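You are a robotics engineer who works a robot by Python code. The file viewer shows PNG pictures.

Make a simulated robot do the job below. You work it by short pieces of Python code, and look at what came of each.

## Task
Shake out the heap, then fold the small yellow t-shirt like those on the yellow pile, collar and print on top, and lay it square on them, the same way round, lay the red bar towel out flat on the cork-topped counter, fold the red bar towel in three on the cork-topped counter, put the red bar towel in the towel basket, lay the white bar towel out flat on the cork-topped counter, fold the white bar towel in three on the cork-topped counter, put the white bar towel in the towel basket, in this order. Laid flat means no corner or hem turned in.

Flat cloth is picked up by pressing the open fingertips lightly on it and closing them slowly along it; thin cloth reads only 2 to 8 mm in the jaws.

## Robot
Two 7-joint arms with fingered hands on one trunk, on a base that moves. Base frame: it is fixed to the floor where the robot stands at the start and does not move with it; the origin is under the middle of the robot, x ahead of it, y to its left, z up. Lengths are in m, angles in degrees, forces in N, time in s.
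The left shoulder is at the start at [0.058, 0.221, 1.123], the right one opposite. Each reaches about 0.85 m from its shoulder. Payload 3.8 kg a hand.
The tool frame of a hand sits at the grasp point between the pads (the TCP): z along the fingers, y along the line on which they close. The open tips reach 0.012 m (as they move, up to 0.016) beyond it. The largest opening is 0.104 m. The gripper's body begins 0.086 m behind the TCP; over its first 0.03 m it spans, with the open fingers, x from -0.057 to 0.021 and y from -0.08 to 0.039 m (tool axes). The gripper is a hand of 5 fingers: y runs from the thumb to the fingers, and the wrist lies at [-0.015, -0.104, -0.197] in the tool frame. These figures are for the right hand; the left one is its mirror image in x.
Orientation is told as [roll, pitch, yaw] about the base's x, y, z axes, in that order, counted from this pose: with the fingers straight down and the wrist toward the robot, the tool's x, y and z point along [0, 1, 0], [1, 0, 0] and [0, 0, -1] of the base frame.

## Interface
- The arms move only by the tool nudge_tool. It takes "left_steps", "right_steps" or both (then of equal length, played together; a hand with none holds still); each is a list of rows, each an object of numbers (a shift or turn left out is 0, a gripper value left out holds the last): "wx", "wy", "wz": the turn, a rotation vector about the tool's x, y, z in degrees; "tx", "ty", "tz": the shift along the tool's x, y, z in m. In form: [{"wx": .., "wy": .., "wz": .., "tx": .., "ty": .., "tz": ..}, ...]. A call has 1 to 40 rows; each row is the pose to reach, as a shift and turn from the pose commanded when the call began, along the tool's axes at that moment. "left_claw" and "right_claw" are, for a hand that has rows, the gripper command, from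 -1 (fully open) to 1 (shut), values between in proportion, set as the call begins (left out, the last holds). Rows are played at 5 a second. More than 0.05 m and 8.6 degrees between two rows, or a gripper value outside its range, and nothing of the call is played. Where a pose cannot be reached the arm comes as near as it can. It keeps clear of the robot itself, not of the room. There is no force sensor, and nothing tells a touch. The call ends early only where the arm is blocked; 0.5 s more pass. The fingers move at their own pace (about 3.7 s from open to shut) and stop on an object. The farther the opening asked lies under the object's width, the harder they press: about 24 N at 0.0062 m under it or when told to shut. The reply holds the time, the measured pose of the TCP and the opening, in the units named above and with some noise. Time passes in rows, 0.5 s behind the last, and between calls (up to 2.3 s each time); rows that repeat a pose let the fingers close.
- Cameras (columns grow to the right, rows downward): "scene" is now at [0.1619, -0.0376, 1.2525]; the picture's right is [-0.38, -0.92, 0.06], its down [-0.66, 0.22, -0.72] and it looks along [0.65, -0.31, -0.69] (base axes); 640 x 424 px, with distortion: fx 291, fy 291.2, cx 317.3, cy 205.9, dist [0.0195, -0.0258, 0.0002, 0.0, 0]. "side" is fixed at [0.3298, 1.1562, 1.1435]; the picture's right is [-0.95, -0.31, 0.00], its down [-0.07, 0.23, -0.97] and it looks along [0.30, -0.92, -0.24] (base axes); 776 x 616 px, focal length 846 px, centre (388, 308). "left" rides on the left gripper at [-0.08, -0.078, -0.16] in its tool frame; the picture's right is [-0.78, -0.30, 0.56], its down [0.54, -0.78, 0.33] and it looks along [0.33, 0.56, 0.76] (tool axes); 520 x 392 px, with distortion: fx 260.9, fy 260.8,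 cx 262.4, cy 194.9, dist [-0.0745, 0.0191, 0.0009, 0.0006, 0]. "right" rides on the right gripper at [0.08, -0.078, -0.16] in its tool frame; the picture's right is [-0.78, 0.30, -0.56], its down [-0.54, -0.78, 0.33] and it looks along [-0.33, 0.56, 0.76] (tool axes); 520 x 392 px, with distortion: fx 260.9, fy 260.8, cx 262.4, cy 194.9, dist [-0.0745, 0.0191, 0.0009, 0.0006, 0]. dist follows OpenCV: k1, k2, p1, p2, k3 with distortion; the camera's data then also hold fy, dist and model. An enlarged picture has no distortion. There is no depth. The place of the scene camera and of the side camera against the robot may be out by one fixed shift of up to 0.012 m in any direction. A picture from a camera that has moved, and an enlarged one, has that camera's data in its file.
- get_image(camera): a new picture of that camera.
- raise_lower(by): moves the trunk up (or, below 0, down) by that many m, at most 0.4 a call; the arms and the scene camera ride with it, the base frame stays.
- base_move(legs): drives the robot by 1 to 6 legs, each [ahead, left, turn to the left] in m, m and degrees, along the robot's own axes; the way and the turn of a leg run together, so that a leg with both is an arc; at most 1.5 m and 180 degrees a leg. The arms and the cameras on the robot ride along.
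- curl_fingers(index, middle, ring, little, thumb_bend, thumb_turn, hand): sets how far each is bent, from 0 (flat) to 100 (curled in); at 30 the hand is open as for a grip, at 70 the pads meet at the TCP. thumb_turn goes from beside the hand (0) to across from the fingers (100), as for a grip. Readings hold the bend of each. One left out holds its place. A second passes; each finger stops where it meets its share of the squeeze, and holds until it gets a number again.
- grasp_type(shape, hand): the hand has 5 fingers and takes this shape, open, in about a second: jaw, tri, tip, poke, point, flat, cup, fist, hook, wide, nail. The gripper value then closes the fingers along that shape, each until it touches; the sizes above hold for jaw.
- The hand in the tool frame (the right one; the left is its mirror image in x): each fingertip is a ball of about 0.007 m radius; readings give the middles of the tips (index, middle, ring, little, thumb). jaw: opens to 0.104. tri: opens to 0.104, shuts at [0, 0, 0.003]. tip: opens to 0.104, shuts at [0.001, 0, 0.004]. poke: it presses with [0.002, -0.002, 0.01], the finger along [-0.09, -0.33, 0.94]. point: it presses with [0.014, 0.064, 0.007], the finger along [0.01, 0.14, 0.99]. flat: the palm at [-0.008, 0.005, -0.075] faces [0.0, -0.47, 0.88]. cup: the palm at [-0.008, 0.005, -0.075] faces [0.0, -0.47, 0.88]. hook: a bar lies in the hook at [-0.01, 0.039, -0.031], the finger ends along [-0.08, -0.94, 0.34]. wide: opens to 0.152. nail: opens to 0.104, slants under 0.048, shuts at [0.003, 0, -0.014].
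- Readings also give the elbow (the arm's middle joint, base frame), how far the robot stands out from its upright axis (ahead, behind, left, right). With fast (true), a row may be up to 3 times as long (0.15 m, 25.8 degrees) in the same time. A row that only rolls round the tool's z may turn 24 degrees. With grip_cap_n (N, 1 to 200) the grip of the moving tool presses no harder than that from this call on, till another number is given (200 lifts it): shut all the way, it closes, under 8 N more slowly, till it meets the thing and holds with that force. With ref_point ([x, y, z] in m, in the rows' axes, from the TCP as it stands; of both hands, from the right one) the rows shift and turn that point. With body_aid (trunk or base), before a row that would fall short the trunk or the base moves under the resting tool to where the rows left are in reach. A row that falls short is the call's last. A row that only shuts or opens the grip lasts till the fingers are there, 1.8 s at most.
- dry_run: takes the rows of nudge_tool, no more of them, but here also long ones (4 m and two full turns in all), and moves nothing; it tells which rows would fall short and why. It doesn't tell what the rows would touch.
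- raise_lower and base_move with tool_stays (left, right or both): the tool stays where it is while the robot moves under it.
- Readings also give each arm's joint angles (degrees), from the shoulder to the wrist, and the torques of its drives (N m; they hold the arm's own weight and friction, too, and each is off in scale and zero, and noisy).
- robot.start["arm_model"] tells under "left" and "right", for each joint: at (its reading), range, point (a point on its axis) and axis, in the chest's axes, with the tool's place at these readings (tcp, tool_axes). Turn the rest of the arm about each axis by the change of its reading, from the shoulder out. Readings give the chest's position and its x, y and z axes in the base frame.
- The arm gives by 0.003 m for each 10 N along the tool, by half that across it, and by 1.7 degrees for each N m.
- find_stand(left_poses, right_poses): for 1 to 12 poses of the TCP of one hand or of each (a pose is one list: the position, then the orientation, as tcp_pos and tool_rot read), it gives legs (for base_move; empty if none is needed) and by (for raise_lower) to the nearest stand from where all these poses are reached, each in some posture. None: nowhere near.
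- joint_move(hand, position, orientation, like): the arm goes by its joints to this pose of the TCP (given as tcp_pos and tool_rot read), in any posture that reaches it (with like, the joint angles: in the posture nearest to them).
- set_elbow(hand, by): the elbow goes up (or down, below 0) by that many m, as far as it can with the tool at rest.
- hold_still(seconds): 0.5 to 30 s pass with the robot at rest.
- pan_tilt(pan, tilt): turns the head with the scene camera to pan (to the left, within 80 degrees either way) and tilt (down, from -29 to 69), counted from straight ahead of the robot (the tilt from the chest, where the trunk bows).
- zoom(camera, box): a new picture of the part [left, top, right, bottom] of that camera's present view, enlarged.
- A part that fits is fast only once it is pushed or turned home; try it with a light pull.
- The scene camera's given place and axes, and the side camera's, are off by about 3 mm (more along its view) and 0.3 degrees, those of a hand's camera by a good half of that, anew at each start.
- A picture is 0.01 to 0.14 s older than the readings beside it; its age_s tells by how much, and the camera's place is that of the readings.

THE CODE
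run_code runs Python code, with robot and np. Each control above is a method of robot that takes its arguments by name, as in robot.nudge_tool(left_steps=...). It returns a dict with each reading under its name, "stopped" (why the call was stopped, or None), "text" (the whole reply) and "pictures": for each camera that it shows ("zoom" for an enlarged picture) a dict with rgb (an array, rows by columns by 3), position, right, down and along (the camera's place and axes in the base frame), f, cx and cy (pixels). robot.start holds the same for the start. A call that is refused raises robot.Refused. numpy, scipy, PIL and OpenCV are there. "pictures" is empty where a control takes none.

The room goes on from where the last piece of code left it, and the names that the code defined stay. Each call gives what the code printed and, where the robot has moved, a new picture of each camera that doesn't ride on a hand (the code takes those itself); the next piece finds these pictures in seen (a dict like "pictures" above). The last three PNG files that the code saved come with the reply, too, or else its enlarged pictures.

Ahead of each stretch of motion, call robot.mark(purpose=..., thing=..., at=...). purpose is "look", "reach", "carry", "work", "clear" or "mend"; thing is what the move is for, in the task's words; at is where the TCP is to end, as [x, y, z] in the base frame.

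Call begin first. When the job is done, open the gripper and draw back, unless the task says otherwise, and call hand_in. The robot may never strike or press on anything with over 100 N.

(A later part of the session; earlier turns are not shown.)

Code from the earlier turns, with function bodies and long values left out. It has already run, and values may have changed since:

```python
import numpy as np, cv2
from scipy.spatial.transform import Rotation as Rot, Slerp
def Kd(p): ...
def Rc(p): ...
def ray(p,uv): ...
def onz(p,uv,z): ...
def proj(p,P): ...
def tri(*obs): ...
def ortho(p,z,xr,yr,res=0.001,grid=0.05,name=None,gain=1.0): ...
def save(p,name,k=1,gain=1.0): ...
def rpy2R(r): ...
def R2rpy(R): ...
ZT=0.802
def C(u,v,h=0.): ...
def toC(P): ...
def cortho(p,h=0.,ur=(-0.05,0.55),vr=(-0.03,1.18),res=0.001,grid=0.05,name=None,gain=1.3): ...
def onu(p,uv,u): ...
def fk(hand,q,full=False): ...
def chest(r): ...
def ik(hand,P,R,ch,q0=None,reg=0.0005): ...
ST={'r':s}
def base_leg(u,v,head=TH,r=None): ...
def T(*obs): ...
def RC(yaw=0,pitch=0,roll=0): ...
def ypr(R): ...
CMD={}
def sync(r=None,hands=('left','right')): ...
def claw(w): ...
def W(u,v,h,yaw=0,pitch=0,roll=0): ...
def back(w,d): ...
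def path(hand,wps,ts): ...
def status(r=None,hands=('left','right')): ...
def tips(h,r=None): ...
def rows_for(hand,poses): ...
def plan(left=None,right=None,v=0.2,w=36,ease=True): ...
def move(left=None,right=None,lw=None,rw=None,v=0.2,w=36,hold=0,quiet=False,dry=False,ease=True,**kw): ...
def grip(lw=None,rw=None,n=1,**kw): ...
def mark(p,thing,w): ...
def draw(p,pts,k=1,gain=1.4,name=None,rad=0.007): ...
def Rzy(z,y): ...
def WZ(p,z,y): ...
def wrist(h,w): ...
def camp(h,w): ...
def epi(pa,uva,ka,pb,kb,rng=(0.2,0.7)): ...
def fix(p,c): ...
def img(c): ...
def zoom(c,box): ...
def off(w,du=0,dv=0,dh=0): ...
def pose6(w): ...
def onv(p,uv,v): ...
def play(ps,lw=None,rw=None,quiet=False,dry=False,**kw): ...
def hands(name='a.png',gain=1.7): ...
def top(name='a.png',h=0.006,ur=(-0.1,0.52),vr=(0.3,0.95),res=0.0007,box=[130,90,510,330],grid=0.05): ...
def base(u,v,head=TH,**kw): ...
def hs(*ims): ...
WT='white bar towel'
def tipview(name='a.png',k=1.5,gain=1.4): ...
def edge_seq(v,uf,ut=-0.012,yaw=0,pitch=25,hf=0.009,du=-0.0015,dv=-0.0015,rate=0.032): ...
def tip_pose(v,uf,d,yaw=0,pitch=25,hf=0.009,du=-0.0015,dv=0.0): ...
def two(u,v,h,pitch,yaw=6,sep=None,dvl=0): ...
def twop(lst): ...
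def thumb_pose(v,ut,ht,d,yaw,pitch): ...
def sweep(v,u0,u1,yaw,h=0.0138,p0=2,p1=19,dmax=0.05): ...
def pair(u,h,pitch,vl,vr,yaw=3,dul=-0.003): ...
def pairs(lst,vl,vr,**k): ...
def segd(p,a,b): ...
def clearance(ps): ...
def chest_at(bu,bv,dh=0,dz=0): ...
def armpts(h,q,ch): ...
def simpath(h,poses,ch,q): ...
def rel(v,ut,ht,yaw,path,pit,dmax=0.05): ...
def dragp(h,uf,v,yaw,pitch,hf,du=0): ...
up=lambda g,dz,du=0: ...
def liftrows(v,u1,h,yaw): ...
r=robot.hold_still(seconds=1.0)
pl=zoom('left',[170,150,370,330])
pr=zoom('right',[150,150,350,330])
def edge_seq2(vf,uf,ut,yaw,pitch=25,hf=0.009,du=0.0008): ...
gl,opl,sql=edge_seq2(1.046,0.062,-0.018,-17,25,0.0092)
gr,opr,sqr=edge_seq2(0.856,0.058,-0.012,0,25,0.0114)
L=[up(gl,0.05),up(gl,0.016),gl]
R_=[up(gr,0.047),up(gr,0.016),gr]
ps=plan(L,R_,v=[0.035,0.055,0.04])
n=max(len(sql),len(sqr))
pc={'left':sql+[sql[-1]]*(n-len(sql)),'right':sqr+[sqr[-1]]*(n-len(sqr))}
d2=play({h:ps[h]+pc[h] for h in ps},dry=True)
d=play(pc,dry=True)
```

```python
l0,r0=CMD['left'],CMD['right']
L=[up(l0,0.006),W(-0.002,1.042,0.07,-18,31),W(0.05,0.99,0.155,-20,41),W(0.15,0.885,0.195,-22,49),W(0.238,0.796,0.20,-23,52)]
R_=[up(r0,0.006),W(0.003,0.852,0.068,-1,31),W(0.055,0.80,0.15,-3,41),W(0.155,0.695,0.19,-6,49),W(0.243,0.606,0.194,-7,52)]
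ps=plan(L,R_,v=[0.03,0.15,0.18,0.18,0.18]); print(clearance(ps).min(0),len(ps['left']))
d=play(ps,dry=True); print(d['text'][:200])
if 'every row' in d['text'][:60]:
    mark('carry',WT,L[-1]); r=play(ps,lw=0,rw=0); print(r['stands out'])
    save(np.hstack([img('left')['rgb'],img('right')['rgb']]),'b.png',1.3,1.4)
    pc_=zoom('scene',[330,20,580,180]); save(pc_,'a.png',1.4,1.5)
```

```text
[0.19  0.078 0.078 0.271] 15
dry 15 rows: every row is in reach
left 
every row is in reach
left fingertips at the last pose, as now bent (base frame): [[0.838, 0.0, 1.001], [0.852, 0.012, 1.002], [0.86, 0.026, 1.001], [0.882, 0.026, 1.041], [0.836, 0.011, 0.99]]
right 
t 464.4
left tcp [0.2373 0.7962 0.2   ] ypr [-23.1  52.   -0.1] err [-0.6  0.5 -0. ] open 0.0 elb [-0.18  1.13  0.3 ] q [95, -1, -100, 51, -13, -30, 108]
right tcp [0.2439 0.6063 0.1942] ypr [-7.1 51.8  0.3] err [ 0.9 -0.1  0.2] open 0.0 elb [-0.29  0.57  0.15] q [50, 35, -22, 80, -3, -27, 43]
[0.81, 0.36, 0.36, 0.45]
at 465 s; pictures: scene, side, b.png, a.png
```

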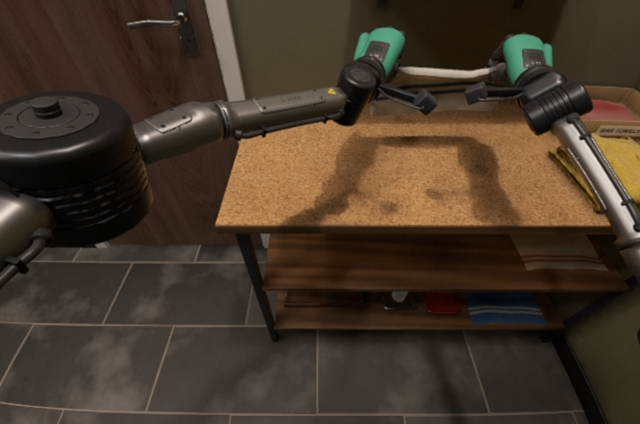

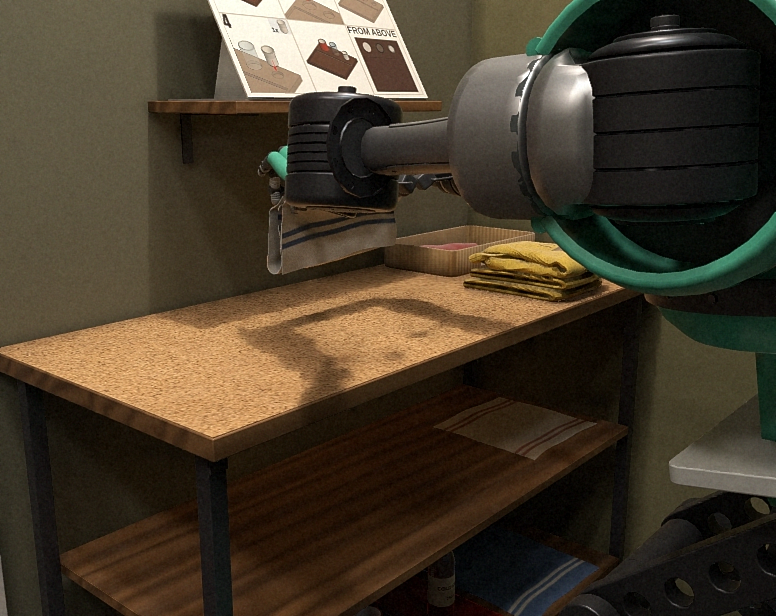

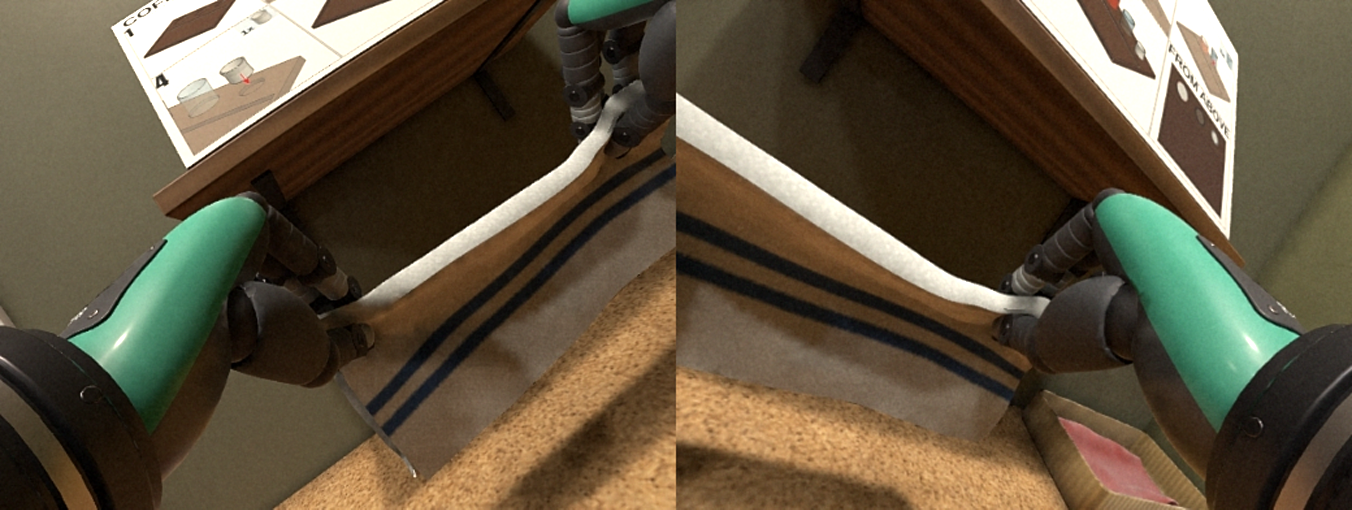

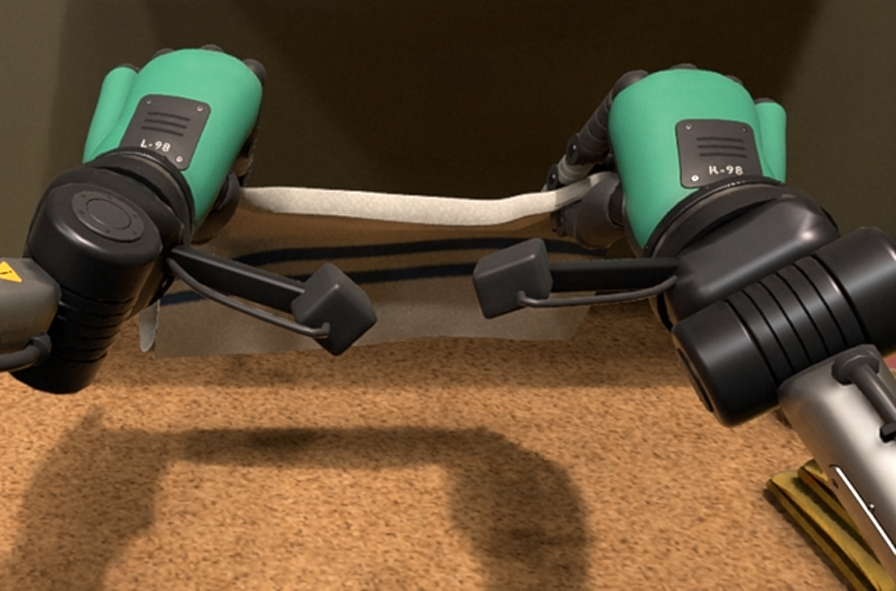

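```python
r=ST['r']; ch0=(np.array(r['chest position']),np.array(r['chest axes']).T)
pts=armpts('right',r['right_joint angles'],ch0)
S_,E_,W_=pts[1],pts[3],pts[5]; ax=(W_-S_)/np.linalg.norm(W_-S_); c_=S_+ax*((E_-S_)@ax)
for a in range(0,90,2):
    e=c_+Rot.from_rotvec(ax*np.radians(a)).apply(E_-c_)
    if e[1]-0.53>=0.125: break
print(E_,e)
mark('carry',WT,W(0.44,0.266,0.20))
r=robot.set_elbow(hand='right',by=round(float(e[2]-E_[2]),3)); ST['r']=r; print(r['stopped']); status(r); print(r['stands out'])
ps_=zoom('side',[240,170,420,300]); save(ps_,'a.png',1.3,1.5)
```

```text
[-0.2911  0.5689  0.1507] [-0.27901584  0.65622247  0.11009643]
None
left tcp [0.2376 0.7964 0.2001] ypr [-23.1  52.1   0. ] err [-0.2  0.5  0.1] open 0.0 elb [-0.18  1.13  0.3 ] q [95, -2, -100, 50, -13, -30, 108]
right tcp [0.2438 0.6057 0.1938] ypr [-7.4 52.1  0.1] err [ 0.6 -0.6 -0.2] open 0.0 elb [-0.28  0.64  0.11] q [46, 18, -1, 80, 5, -28, 10]
[0.81, 0.36, 0.36, 0.41]
at 467 s; pictures: scene, side, a.png
```

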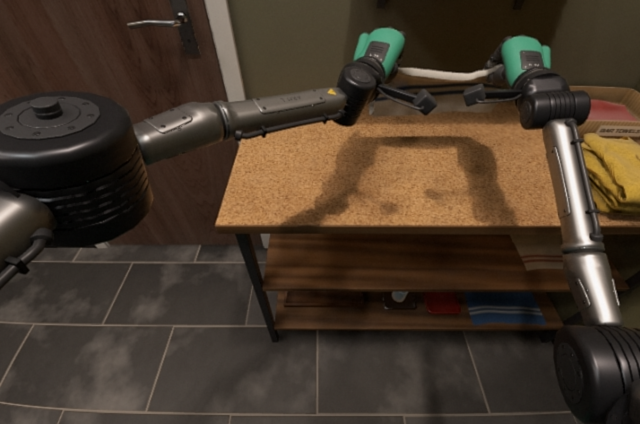

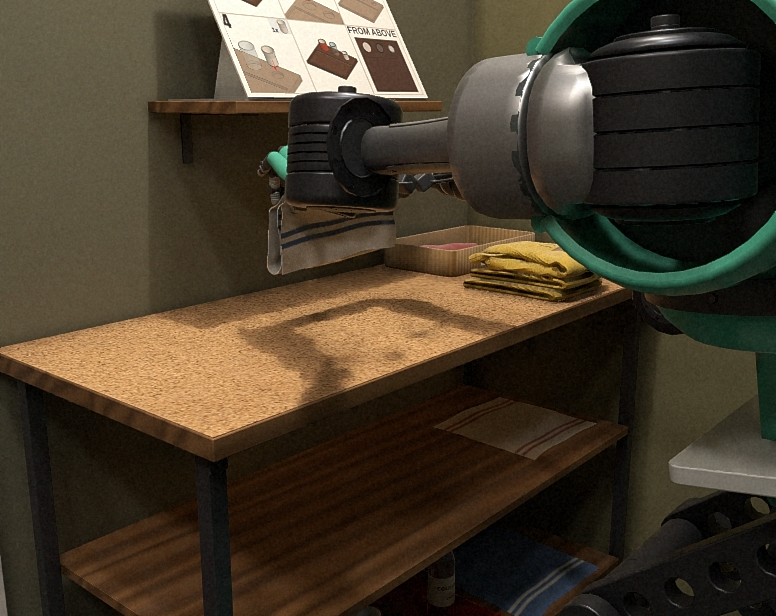

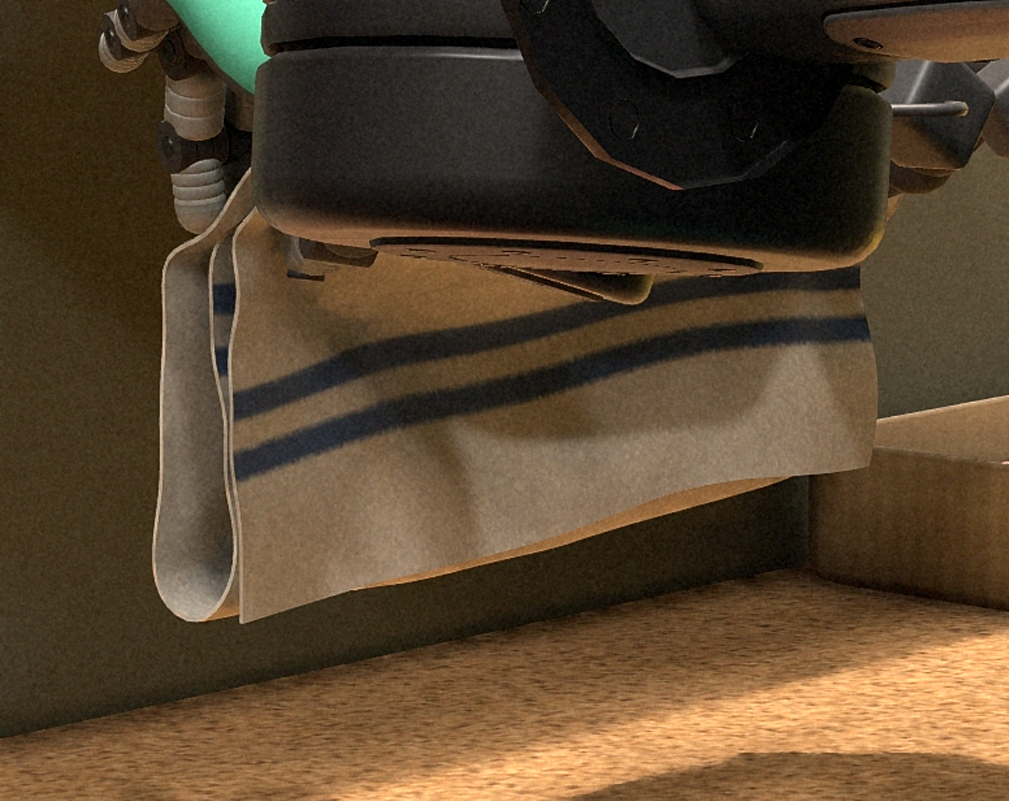

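```python
mark('carry',WT,W(0.44,0.273,0.20))
r=base(-0.328,0.422); print(r['stands out'])
pc_=zoom('scene',[330,40,550,200]); ps_=zoom('side',[370,150,550,290])
save(pc_,'a.png',1.5,1.7); save(ps_,'b.png',1.3,1.7)
```

```text
leg [0.1991, -0.5233, 0.0] stopped None base [-0.3315  0.4231] -22.8
left tcp [0.4324 0.2719 0.1994] ypr [-23.1  52.    0. ] err [0. 0. 0.] open 0.0 elb [0.01 0.61 0.29] q [95, -2, -100, 50, -13, -30, 108]
right tcp [0.4389 0.0819 0.1931] ypr [-6.9 52.   0.2] err [0. 0. 0.] open 0.0 elb [-0.09  0.11  0.12] q [46, 19, -2, 80, 6, -27, 10]
[0.81, 0.36, 0.35, 0.41]
at 471 s; pictures: scene, side, a.png, b.png
```

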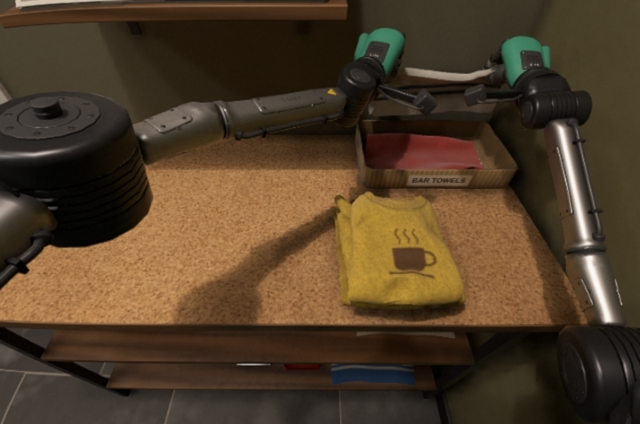

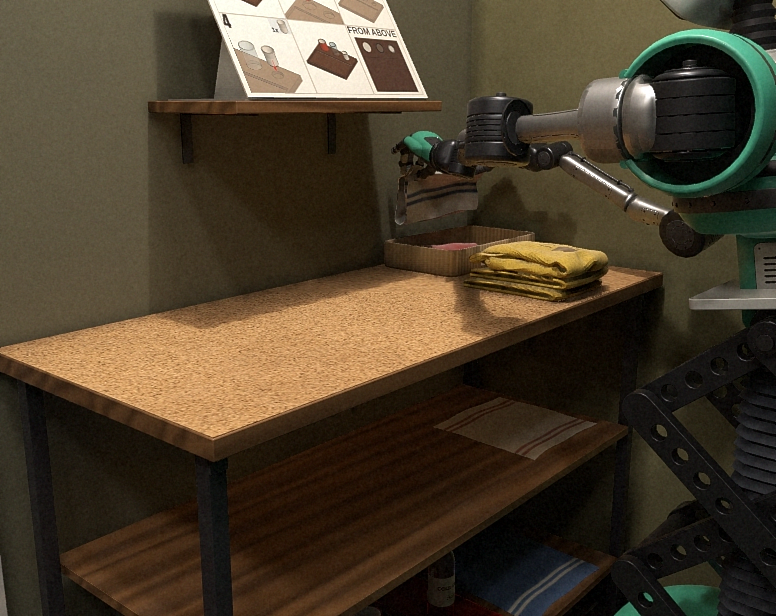

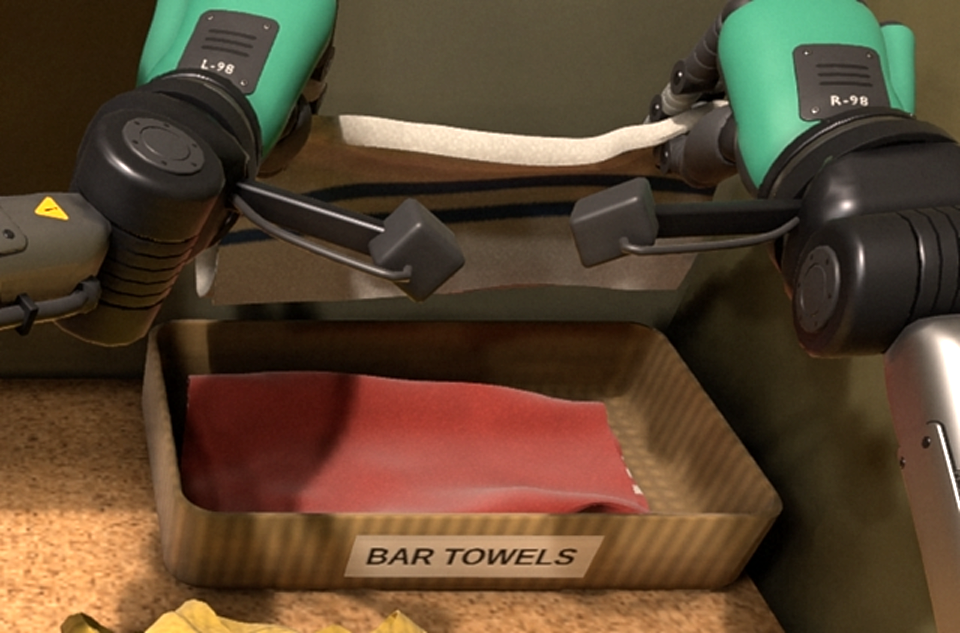

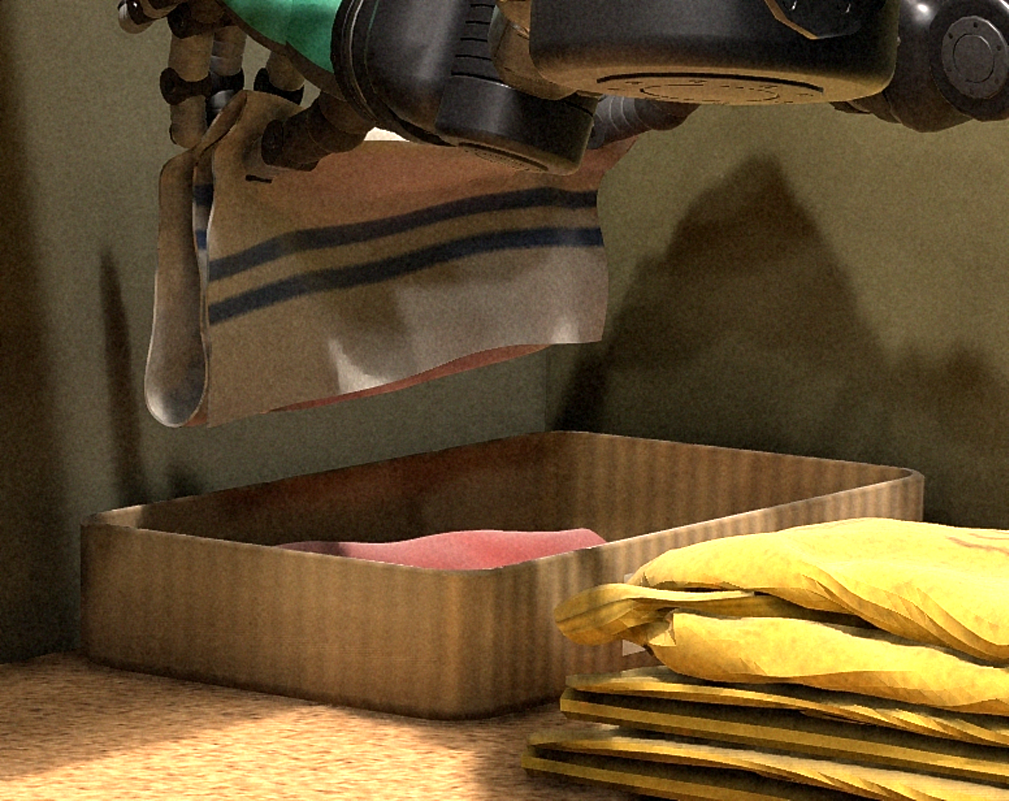

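```python
for nm,a,b in (('hem left',(209,424),(212,304)),('loop left',(172,427),(202,296)),('hem right',(602,340),(678,289))):
    print(nm,T((ps_,a,1.3),(pc_,b,1.5)))
pl=img('left'); pr=img('right'); save(np.hstack([pl['rgb'],pr['rgb']]),'b.png',1.4,1.7)
for hh in (0.015,0.025,0.035):
    print(hh,[toC(onz(pc_,np.array(a)/1.5,ZT+hh)).round(3).tolist() for a in ((190,376),(330,372),(480,385),(604,404))])
for vv in (0.2,0.12,0.06):
    pass
# heights of red towel's silhouette in side view, along rays, at assumed u
for a in ((300,543),(480,531),(590,531)):
    for hh in (0.02,0.03,0.04): print(a,toC(onz(ps_,np.array(a)/1.3,ZT+hh)).round(3))
```

```text
hem left (array([0.4382, 0.3   , 0.0944]), [0.0013, 0.0013])
loop left (array([0.4524, 0.3038, 0.092 ]), [0.0007, 0.0007])
hem right (array([0.4526, 0.0245, 0.0977]), [0.0001, 0.0001])
0.015 [[0.486, 0.298, 0.015], [0.491, 0.204, 0.015], [0.476, 0.108, 0.015], [0.455, 0.035, 0.015]]
0.025 [[0.471, 0.301, 0.025], [0.476, 0.209, 0.025], [0.461, 0.116, 0.025], [0.441, 0.044, 0.025]]
0.035 [[0.456, 0.304, 0.035], [0.461, 0.214, 0.035], [0.447, 0.123, 0.035], [0.427, 0.053, 0.035]]
(300, 543) [0.519 0.142 0.02 ]
(300, 543) [0.481 0.189 0.03 ]
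(300, 543) [0.444 0.236 0.04 ]
(480, 531) [0.481 0.069 0.02 ]
(480, 531) [0.445 0.119 0.03 ]
(480, 531) [0.408 0.168 0.04 ]
(590, 531) [0.446 0.039 0.02 ]
(590, 531) [0.411 0.09  0.03 ]
(590, 531) [0.376 0.14  0.04 ]
at 471 s; pictures: b.png
```

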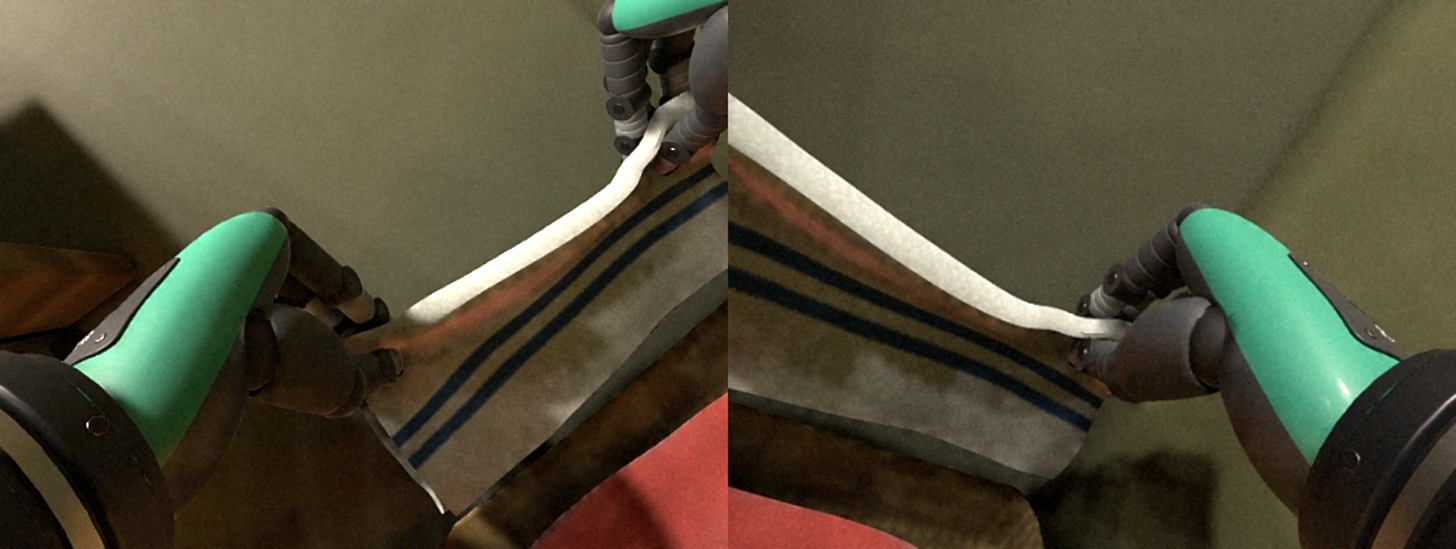

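```python
L=[W(0.441,0.273,0.165,-23,52),W(0.447,0.273,0.140,-23,52),W(0.436,0.273,0.130,-23,49),W(0.408,0.273,0.119,-23,44),W(0.383,0.2725,0.096,-23,36)]
R_=[W(0.436,0.083,0.157,-8,52),W(0.437,0.083,0.128,-8,52),W(0.428,0.083,0.118,-8,49),W(0.404,0.083,0.108,-8,44),W(0.382,0.083,0.088,-8,36)]
L2=[W(0.366,0.272,0.069,-23,29),W(0.358,0.272,0.050,-23,24)]; R2=[W(0.367,0.083,0.064,-8,29),W(0.360,0.083,0.047,-8,24)]
pa=plan(L+L2,R_+R2,v=0.08); d=play(pa,dry=True); print(d['text'][:100],clearance(pa).min(0))
r=ST['r']; ch=(np.array(r['chest position']),np.array(r['chest axes']).T)
for h,ws in (('left',L+L2),('right',R_+R2)):
    for q,e,a,pts in simpath(h,ws,ch,r[h+'_joint angles'])[::2]: print(' ',h,np.round(q).astype(int),round(e,4),'elb',pts[3].round(2),'wr',pts[5].round(2))
if 'every row' in d['text'][:60]:
    mark('carry',WT,L2[-1]); r=play(plan(L,R_,v=0.08)); print(r['stands out'])
    pc_=zoom('scene',[330,60,550,220]); ps_=zoom('side',[370,160,550,300])
    save(pc_,'a.png',1.5,1.6); save(ps_,'c.png',1.3,1.7)
    save(np.hstack([img('left')['rgb'],img('right')['rgb']]),'b.png',1.4,1.7)
```

```text
dry 14 rows: every row is in reach
left 
every row is in reach
left fingertips at the last pose, as now bent (base frame): [[0.744, -0.529, 0 [0.189 0.079 0.079 0.262]
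  left [ 91  -5 -99  43 -22 -27 115] 0.0 elb [0.01 0.59 0.27] wr [0.24 0.37 0.2 ]
  left [  89   -6 -101   40  -21  -26  116] 0.0 elb [0.   0.59 0.26] wr [0.24 0.37 0.18]
  left [  96    0 -109   58   10  -33   97] 0.0 elb [0.01 0.62 0.29] wr [0.2  0.36 0.19]
  left [  97   -3 -112   56   33  -33   82] 0.0 elb [0.01 0.6  0.3 ] wr [0.2  0.35 0.19]
  right [ 42  16   0  79   2 -23  11] 0.0 elb [-0.1   0.12  0.1 ] wr [0.22 0.1  0.2 ]
  right [ 40  15   0  78   2 -23  11] 0.0 elb [-0.11  0.13  0.09] wr [0.21 0.1  0.17]
  right [ 35  19   0  88   8 -41  10] 0.0 elb [-0.13  0.11  0.08] wr [0.18 0.1  0.19]
  right [ 35  20  -1  87  11 -52   9] 0.0 elb [-0.13  0.1   0.09] wr [0.18 0.09 0.18]
t 473.5
left tcp [0.3825 0.2735 0.0966] ypr [-22.9  36.1   0.2] err [-0.   1.1  0.6] open 0.0 elb [0.01 0.62 0.26] q [89, 1, -97, 58, 7, -35, 86]
right tcp [0.3811 0.0842 0.0884] ypr [-7.9 36.   0.2] err [-0.4  1.5  0.4] open 0.0 elb [-0.13  0.11  0.08] q [35, 19, 0, 88, 8, -41, 10]
[0.77, 0.36, 0.35, 0.41]
at 474 s; pictures: scene, side, a.png, c.png, b.png
```

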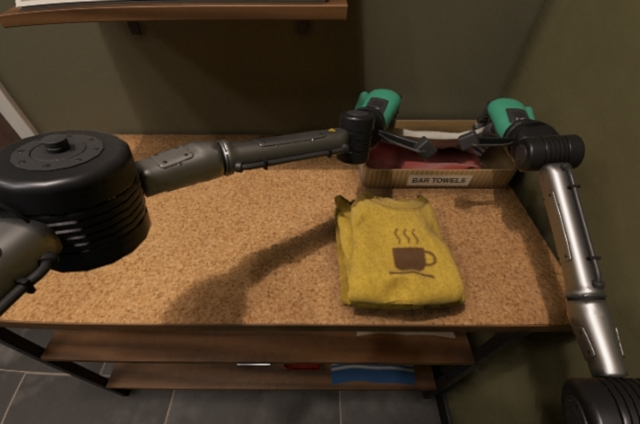

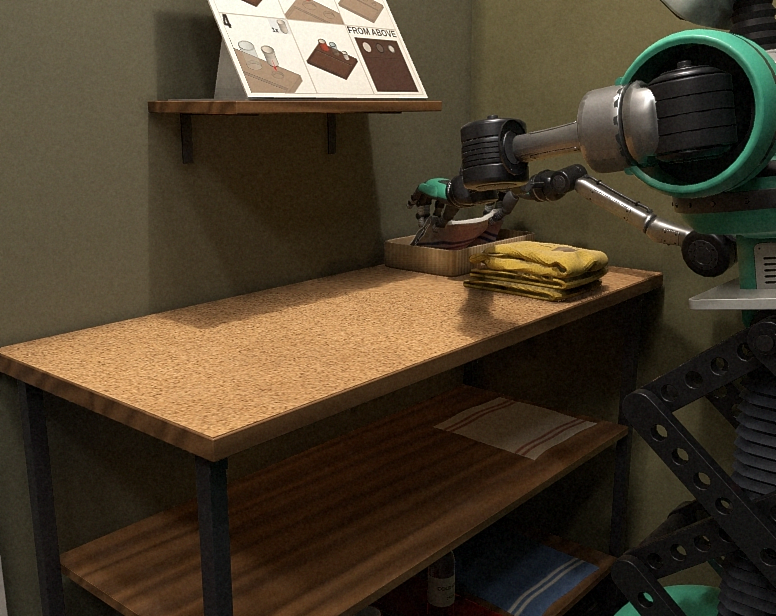

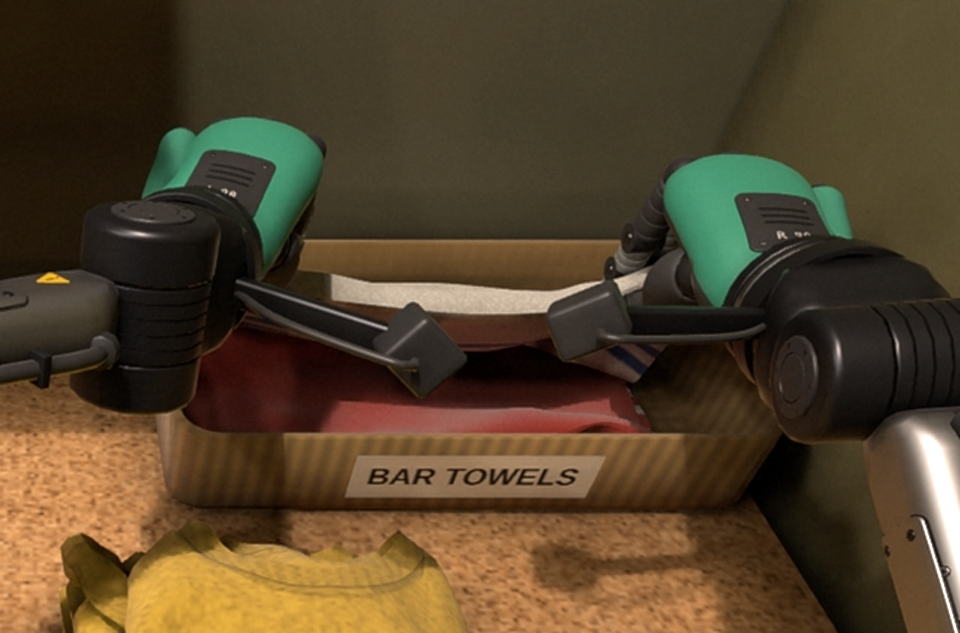

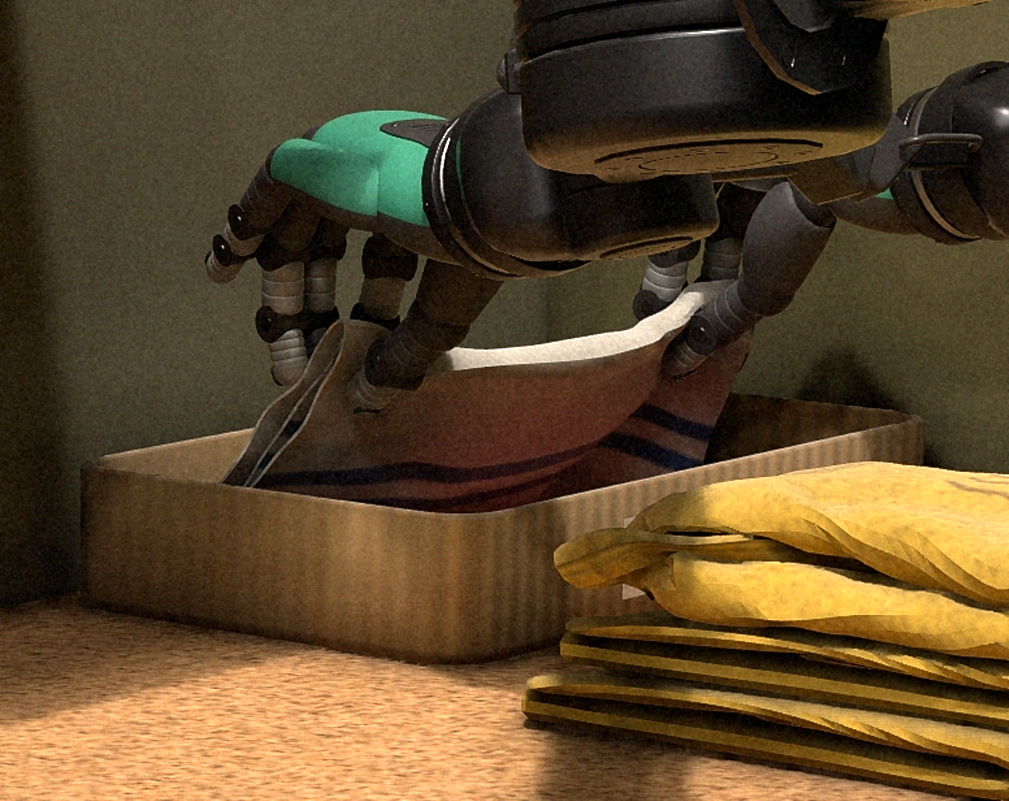

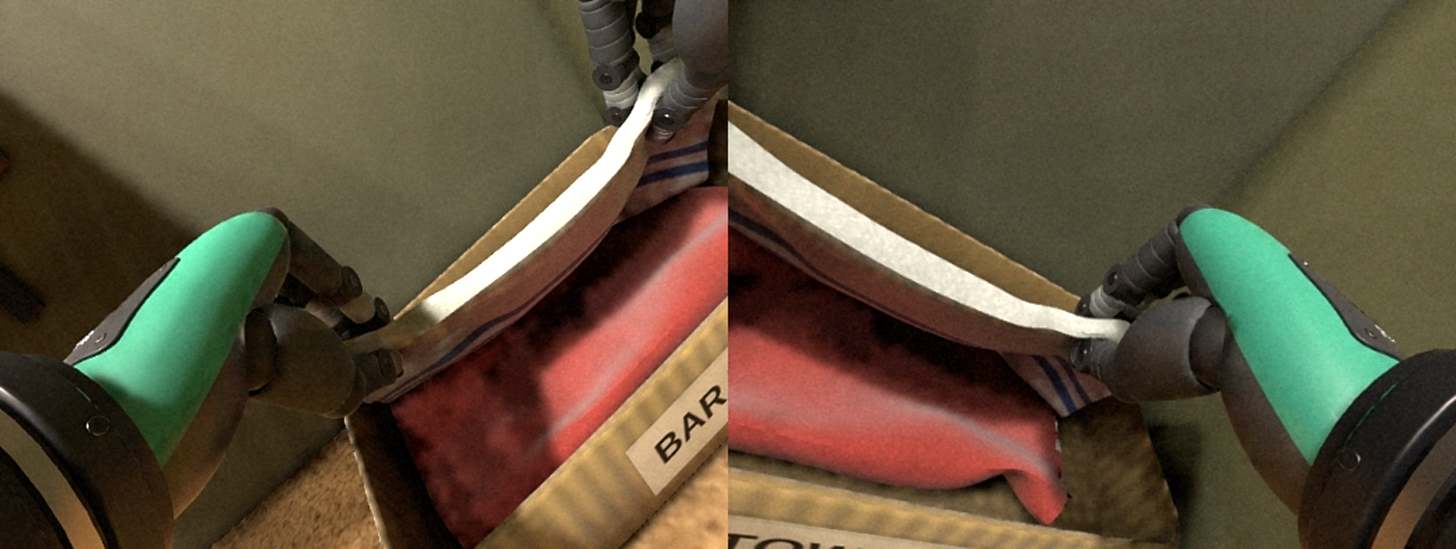

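```python
L2=[W(0.364,0.272,0.074,-23,30),W(0.355,0.272,0.048,-23,24)]; R2=[W(0.363,0.083,0.069,-8,30),W(0.355,0.083,0.046,-8,24)]
ps=plan(L2,R2,v=0.06); d=play(ps,dry=True); print(d['text'][:60])
if 'every row' in d['text'][:60]:
    r=play(ps); print(r['stands out'])
    pc_=zoom('scene',[330,60,550,220]); ps_=zoom('side',[370,160,550,300])
    save(pc_,'a.png',1.5,1.6); save(ps_,'c.png',1.3,1.7)
    save(np.hstack([img('left')['rgb'],img('right')['rgb']]),'b.png',1.4,1.5)
    print(tips('left').round(3),tips('right').round(3))
```

```text
dry 6 rows: every row is in reach
left 
every row is in reach
left fingertips at the last pose, as n
t 475.3
left tcp [0.3544 0.2727 0.049 ] ypr [-23.   23.9   0.1] err [-0.3  0.8  1. ] open 0.0 elb [0.01 0.61 0.27] q [90, -1, -101, 57, 28, -36, 74]
right tcp [0.3546 0.084  0.0466] ypr [-8.  24.1  0.1] err [-0.   1.1  0.6] open 0.0 elb [-0.14  0.1   0.08] q [34, 20, -1, 88, 11, -52, 10]
[0.75, 0.36, 0.35, 0.41]
[[0.357 0.265 0.046]
 [0.364 0.283 0.046]
 [0.366 0.297 0.048]
 [0.4   0.298 0.078]
 [0.345 0.275 0.042]] [[0.362 0.091 0.044]
 [0.36  0.073 0.044]
 [0.351 0.058 0.046]
 [0.346 0.042 0.058]
 [0.349 0.084 0.041]]
at 475 s; pictures: scene, side, a.png, c.png, b.png
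```

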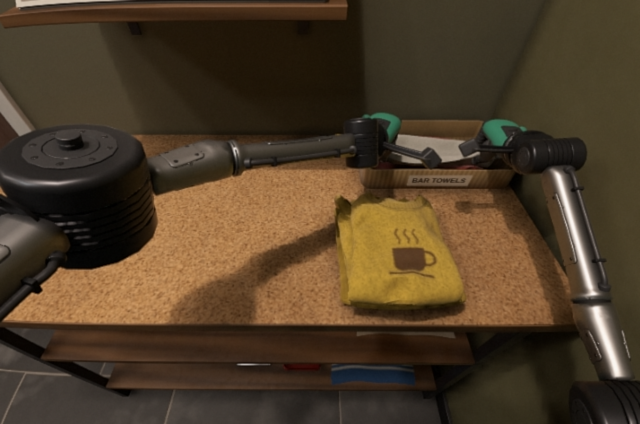

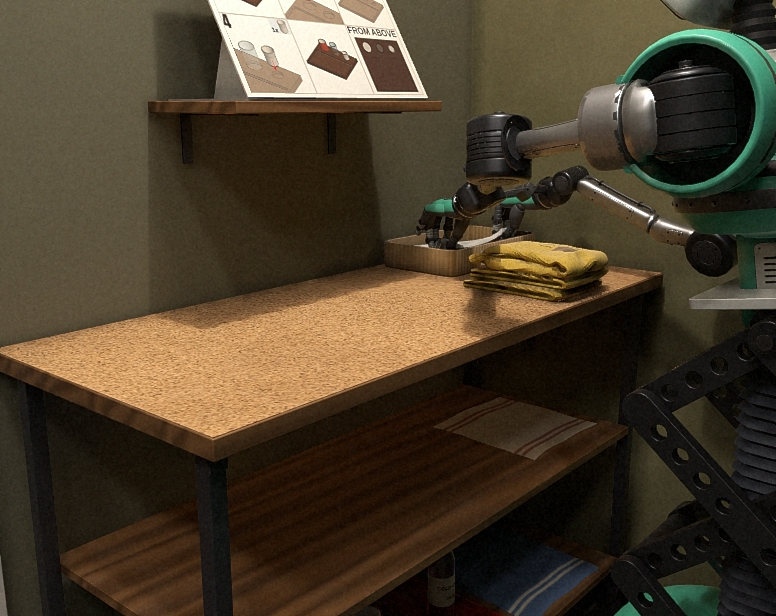

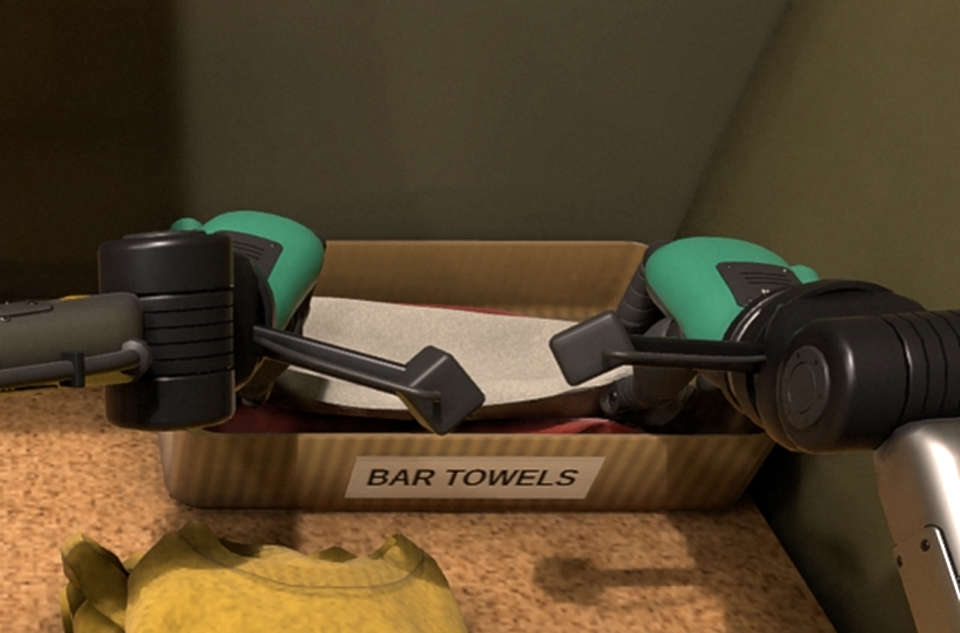

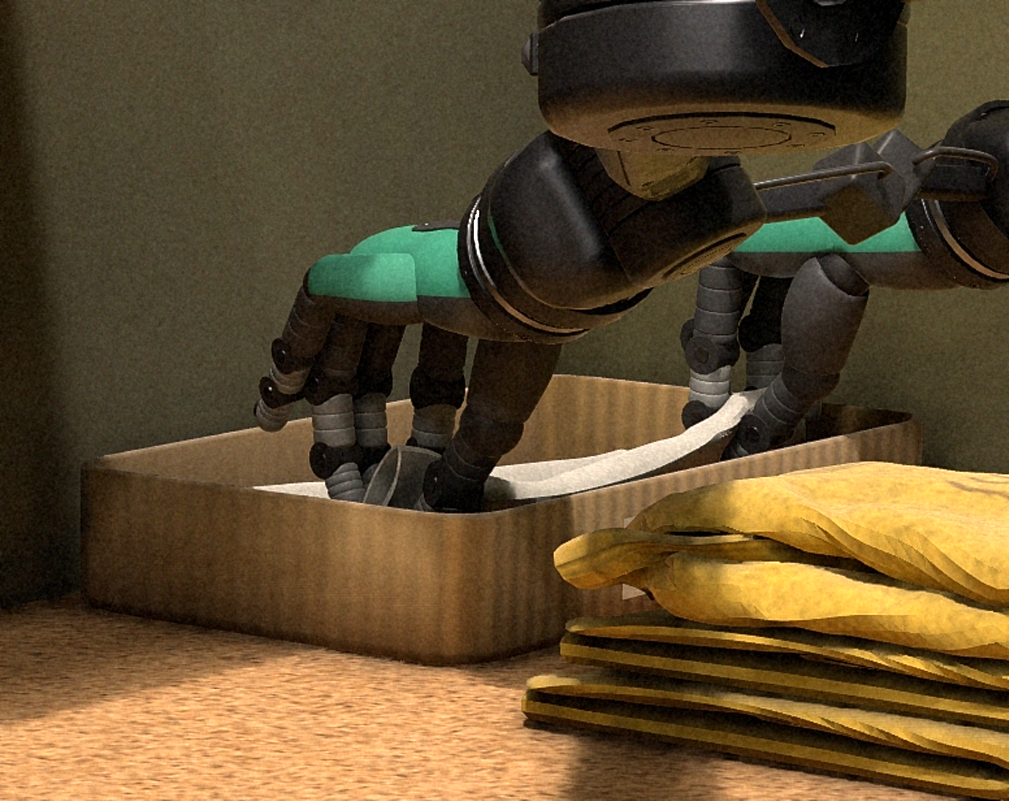

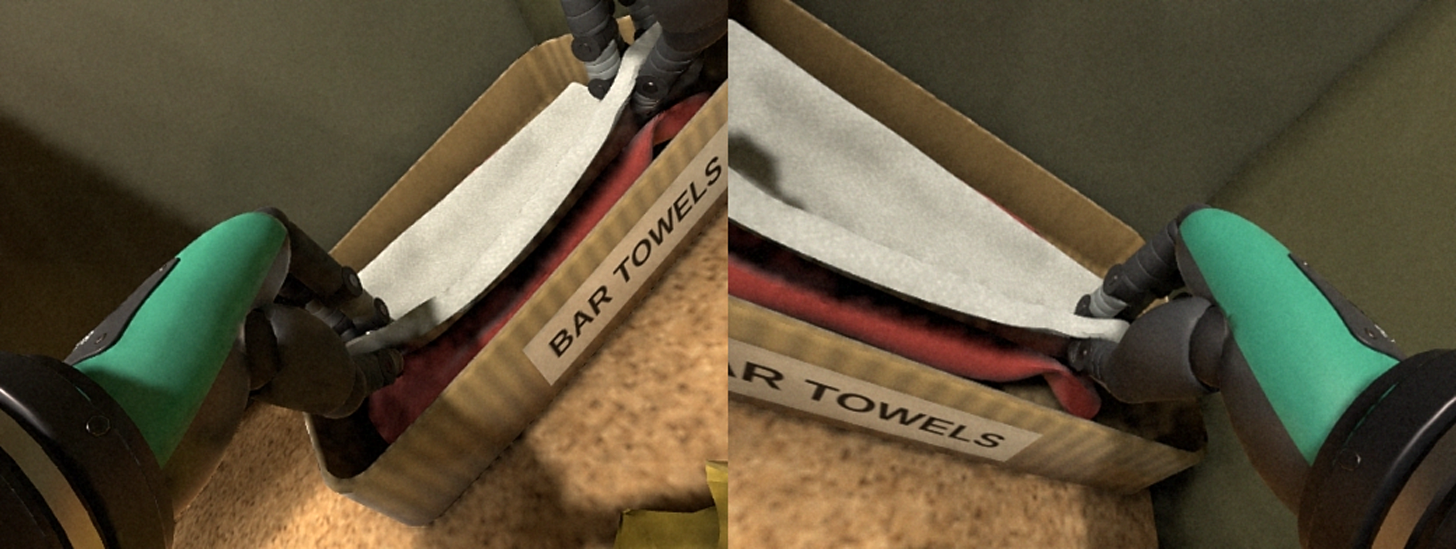

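```python
tl=tips('left')[4]; tr=tips('right')[4]
pL=[(-0.002,-0.001),(-0.006,-0.003),(-0.010,-0.002),(-0.014,0.004),(-0.018,0.015),(-0.024,0.031),(-0.031,0.05,0.002),(-0.037,0.072,0.006),(-0.042,0.093,0.014),(-0.045,0.107,0.024),(-0.047,0.113,0.03)]
pR=[(-0.002,-0.001),(-0.007,-0.003),(-0.012,-0.002),(-0.016,0.004),(-0.021,0.015),(-0.027,0.031),(-0.034,0.05,0.002),(-0.040,0.072,0.006),(-0.045,0.093,0.014),(-0.048,0.107,0.024),(-0.050,0.113,0.03)]
pit=[24,24,24,24,24,25,27,30,33,35,36]
ps={'left':rel(tl[1],tl[0],tl[2],-23,pL,pit),'right':rel(tr[1],tr[0],tr[2],-8,pR,pit)}
d=play(ps,dry=True); print(d['text'][:60],clearance(ps).min(0))
r=ST['r']; ch=(np.array(r['chest position']),np.array(r['chest axes']).T)
for q,e,a,pts in simpath('right',ps['right'],ch,r['right_joint angles'])[::2]: print(np.round(q).astype(int),round(e,4),'elb',pts[3].round(2),'wr',pts[5].round(2))
if 'every row' in d['text'][:60]:
    mark('clear',WT,ps['left'][-1]); r=play(ps,lw=0.035,rw=0.035); print(r['stands out'])
    pc_=zoom('scene',[330,90,550,220]); save(pc_,'a.png',1.5,1.5); ps_=zoom('side',[370,190,550,300]); save(ps_,'c.png',1.3,1.6)
    save(np.hstack([img('left')['rgb'],img('right')['rgb']]),'b.png',1.4,1.5)
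```

```text
dry 11 rows: every row is in reach
left 
every row is in reach
left fingertips at the last pose, as n [0.186 0.077 0.077 0.26 ]
[ 34  20  -1  88  11 -52  10] 0.0 elb [-0.13  0.1   0.09] wr [0.18 0.09 0.19]
[ 34  21   0  89  12 -53  10] 0.0 elb [-0.14  0.1   0.08] wr [0.17 0.09 0.19]
[ 34  21   0  92  12 -56  10] 0.0 elb [-0.14  0.1   0.09] wr [0.17 0.09 0.21]
[ 33  22   1  98  12 -58  10] 0.0 elb [-0.14  0.09  0.09] wr [0.15 0.09 0.23]
[ 31  22   2 106  10 -59  12] 0.0 elb [-0.15  0.09  0.08] wr [0.13 0.11 0.26]
[ 31  20   1 110   7 -59  14] 0.0 elb [-0.15  0.1   0.08] wr [0.12 0.12 0.27]
t 478.1
left tcp [0.3142 0.2991 0.1733] ypr [-22.7  36.1  -0.2] err [-0.3  1.1  0.9] open 0.0352 elb [0.01 0.69 0.31] q [99, 15, -97, 88, 15, -50, 85]
right tcp [0.3159 0.1121 0.1717] ypr [-8.  36.2 -0.3] err [-0.9  1.2  0.2] open 0.0347 elb [-0.15  0.1   0.08] q [31, 20, 1, 111, 6, -60, 14]
[0.7, 0.36, 0.35, 0.39]
at 478 s; pictures: scene, side, a.png, c.png, b.png
```

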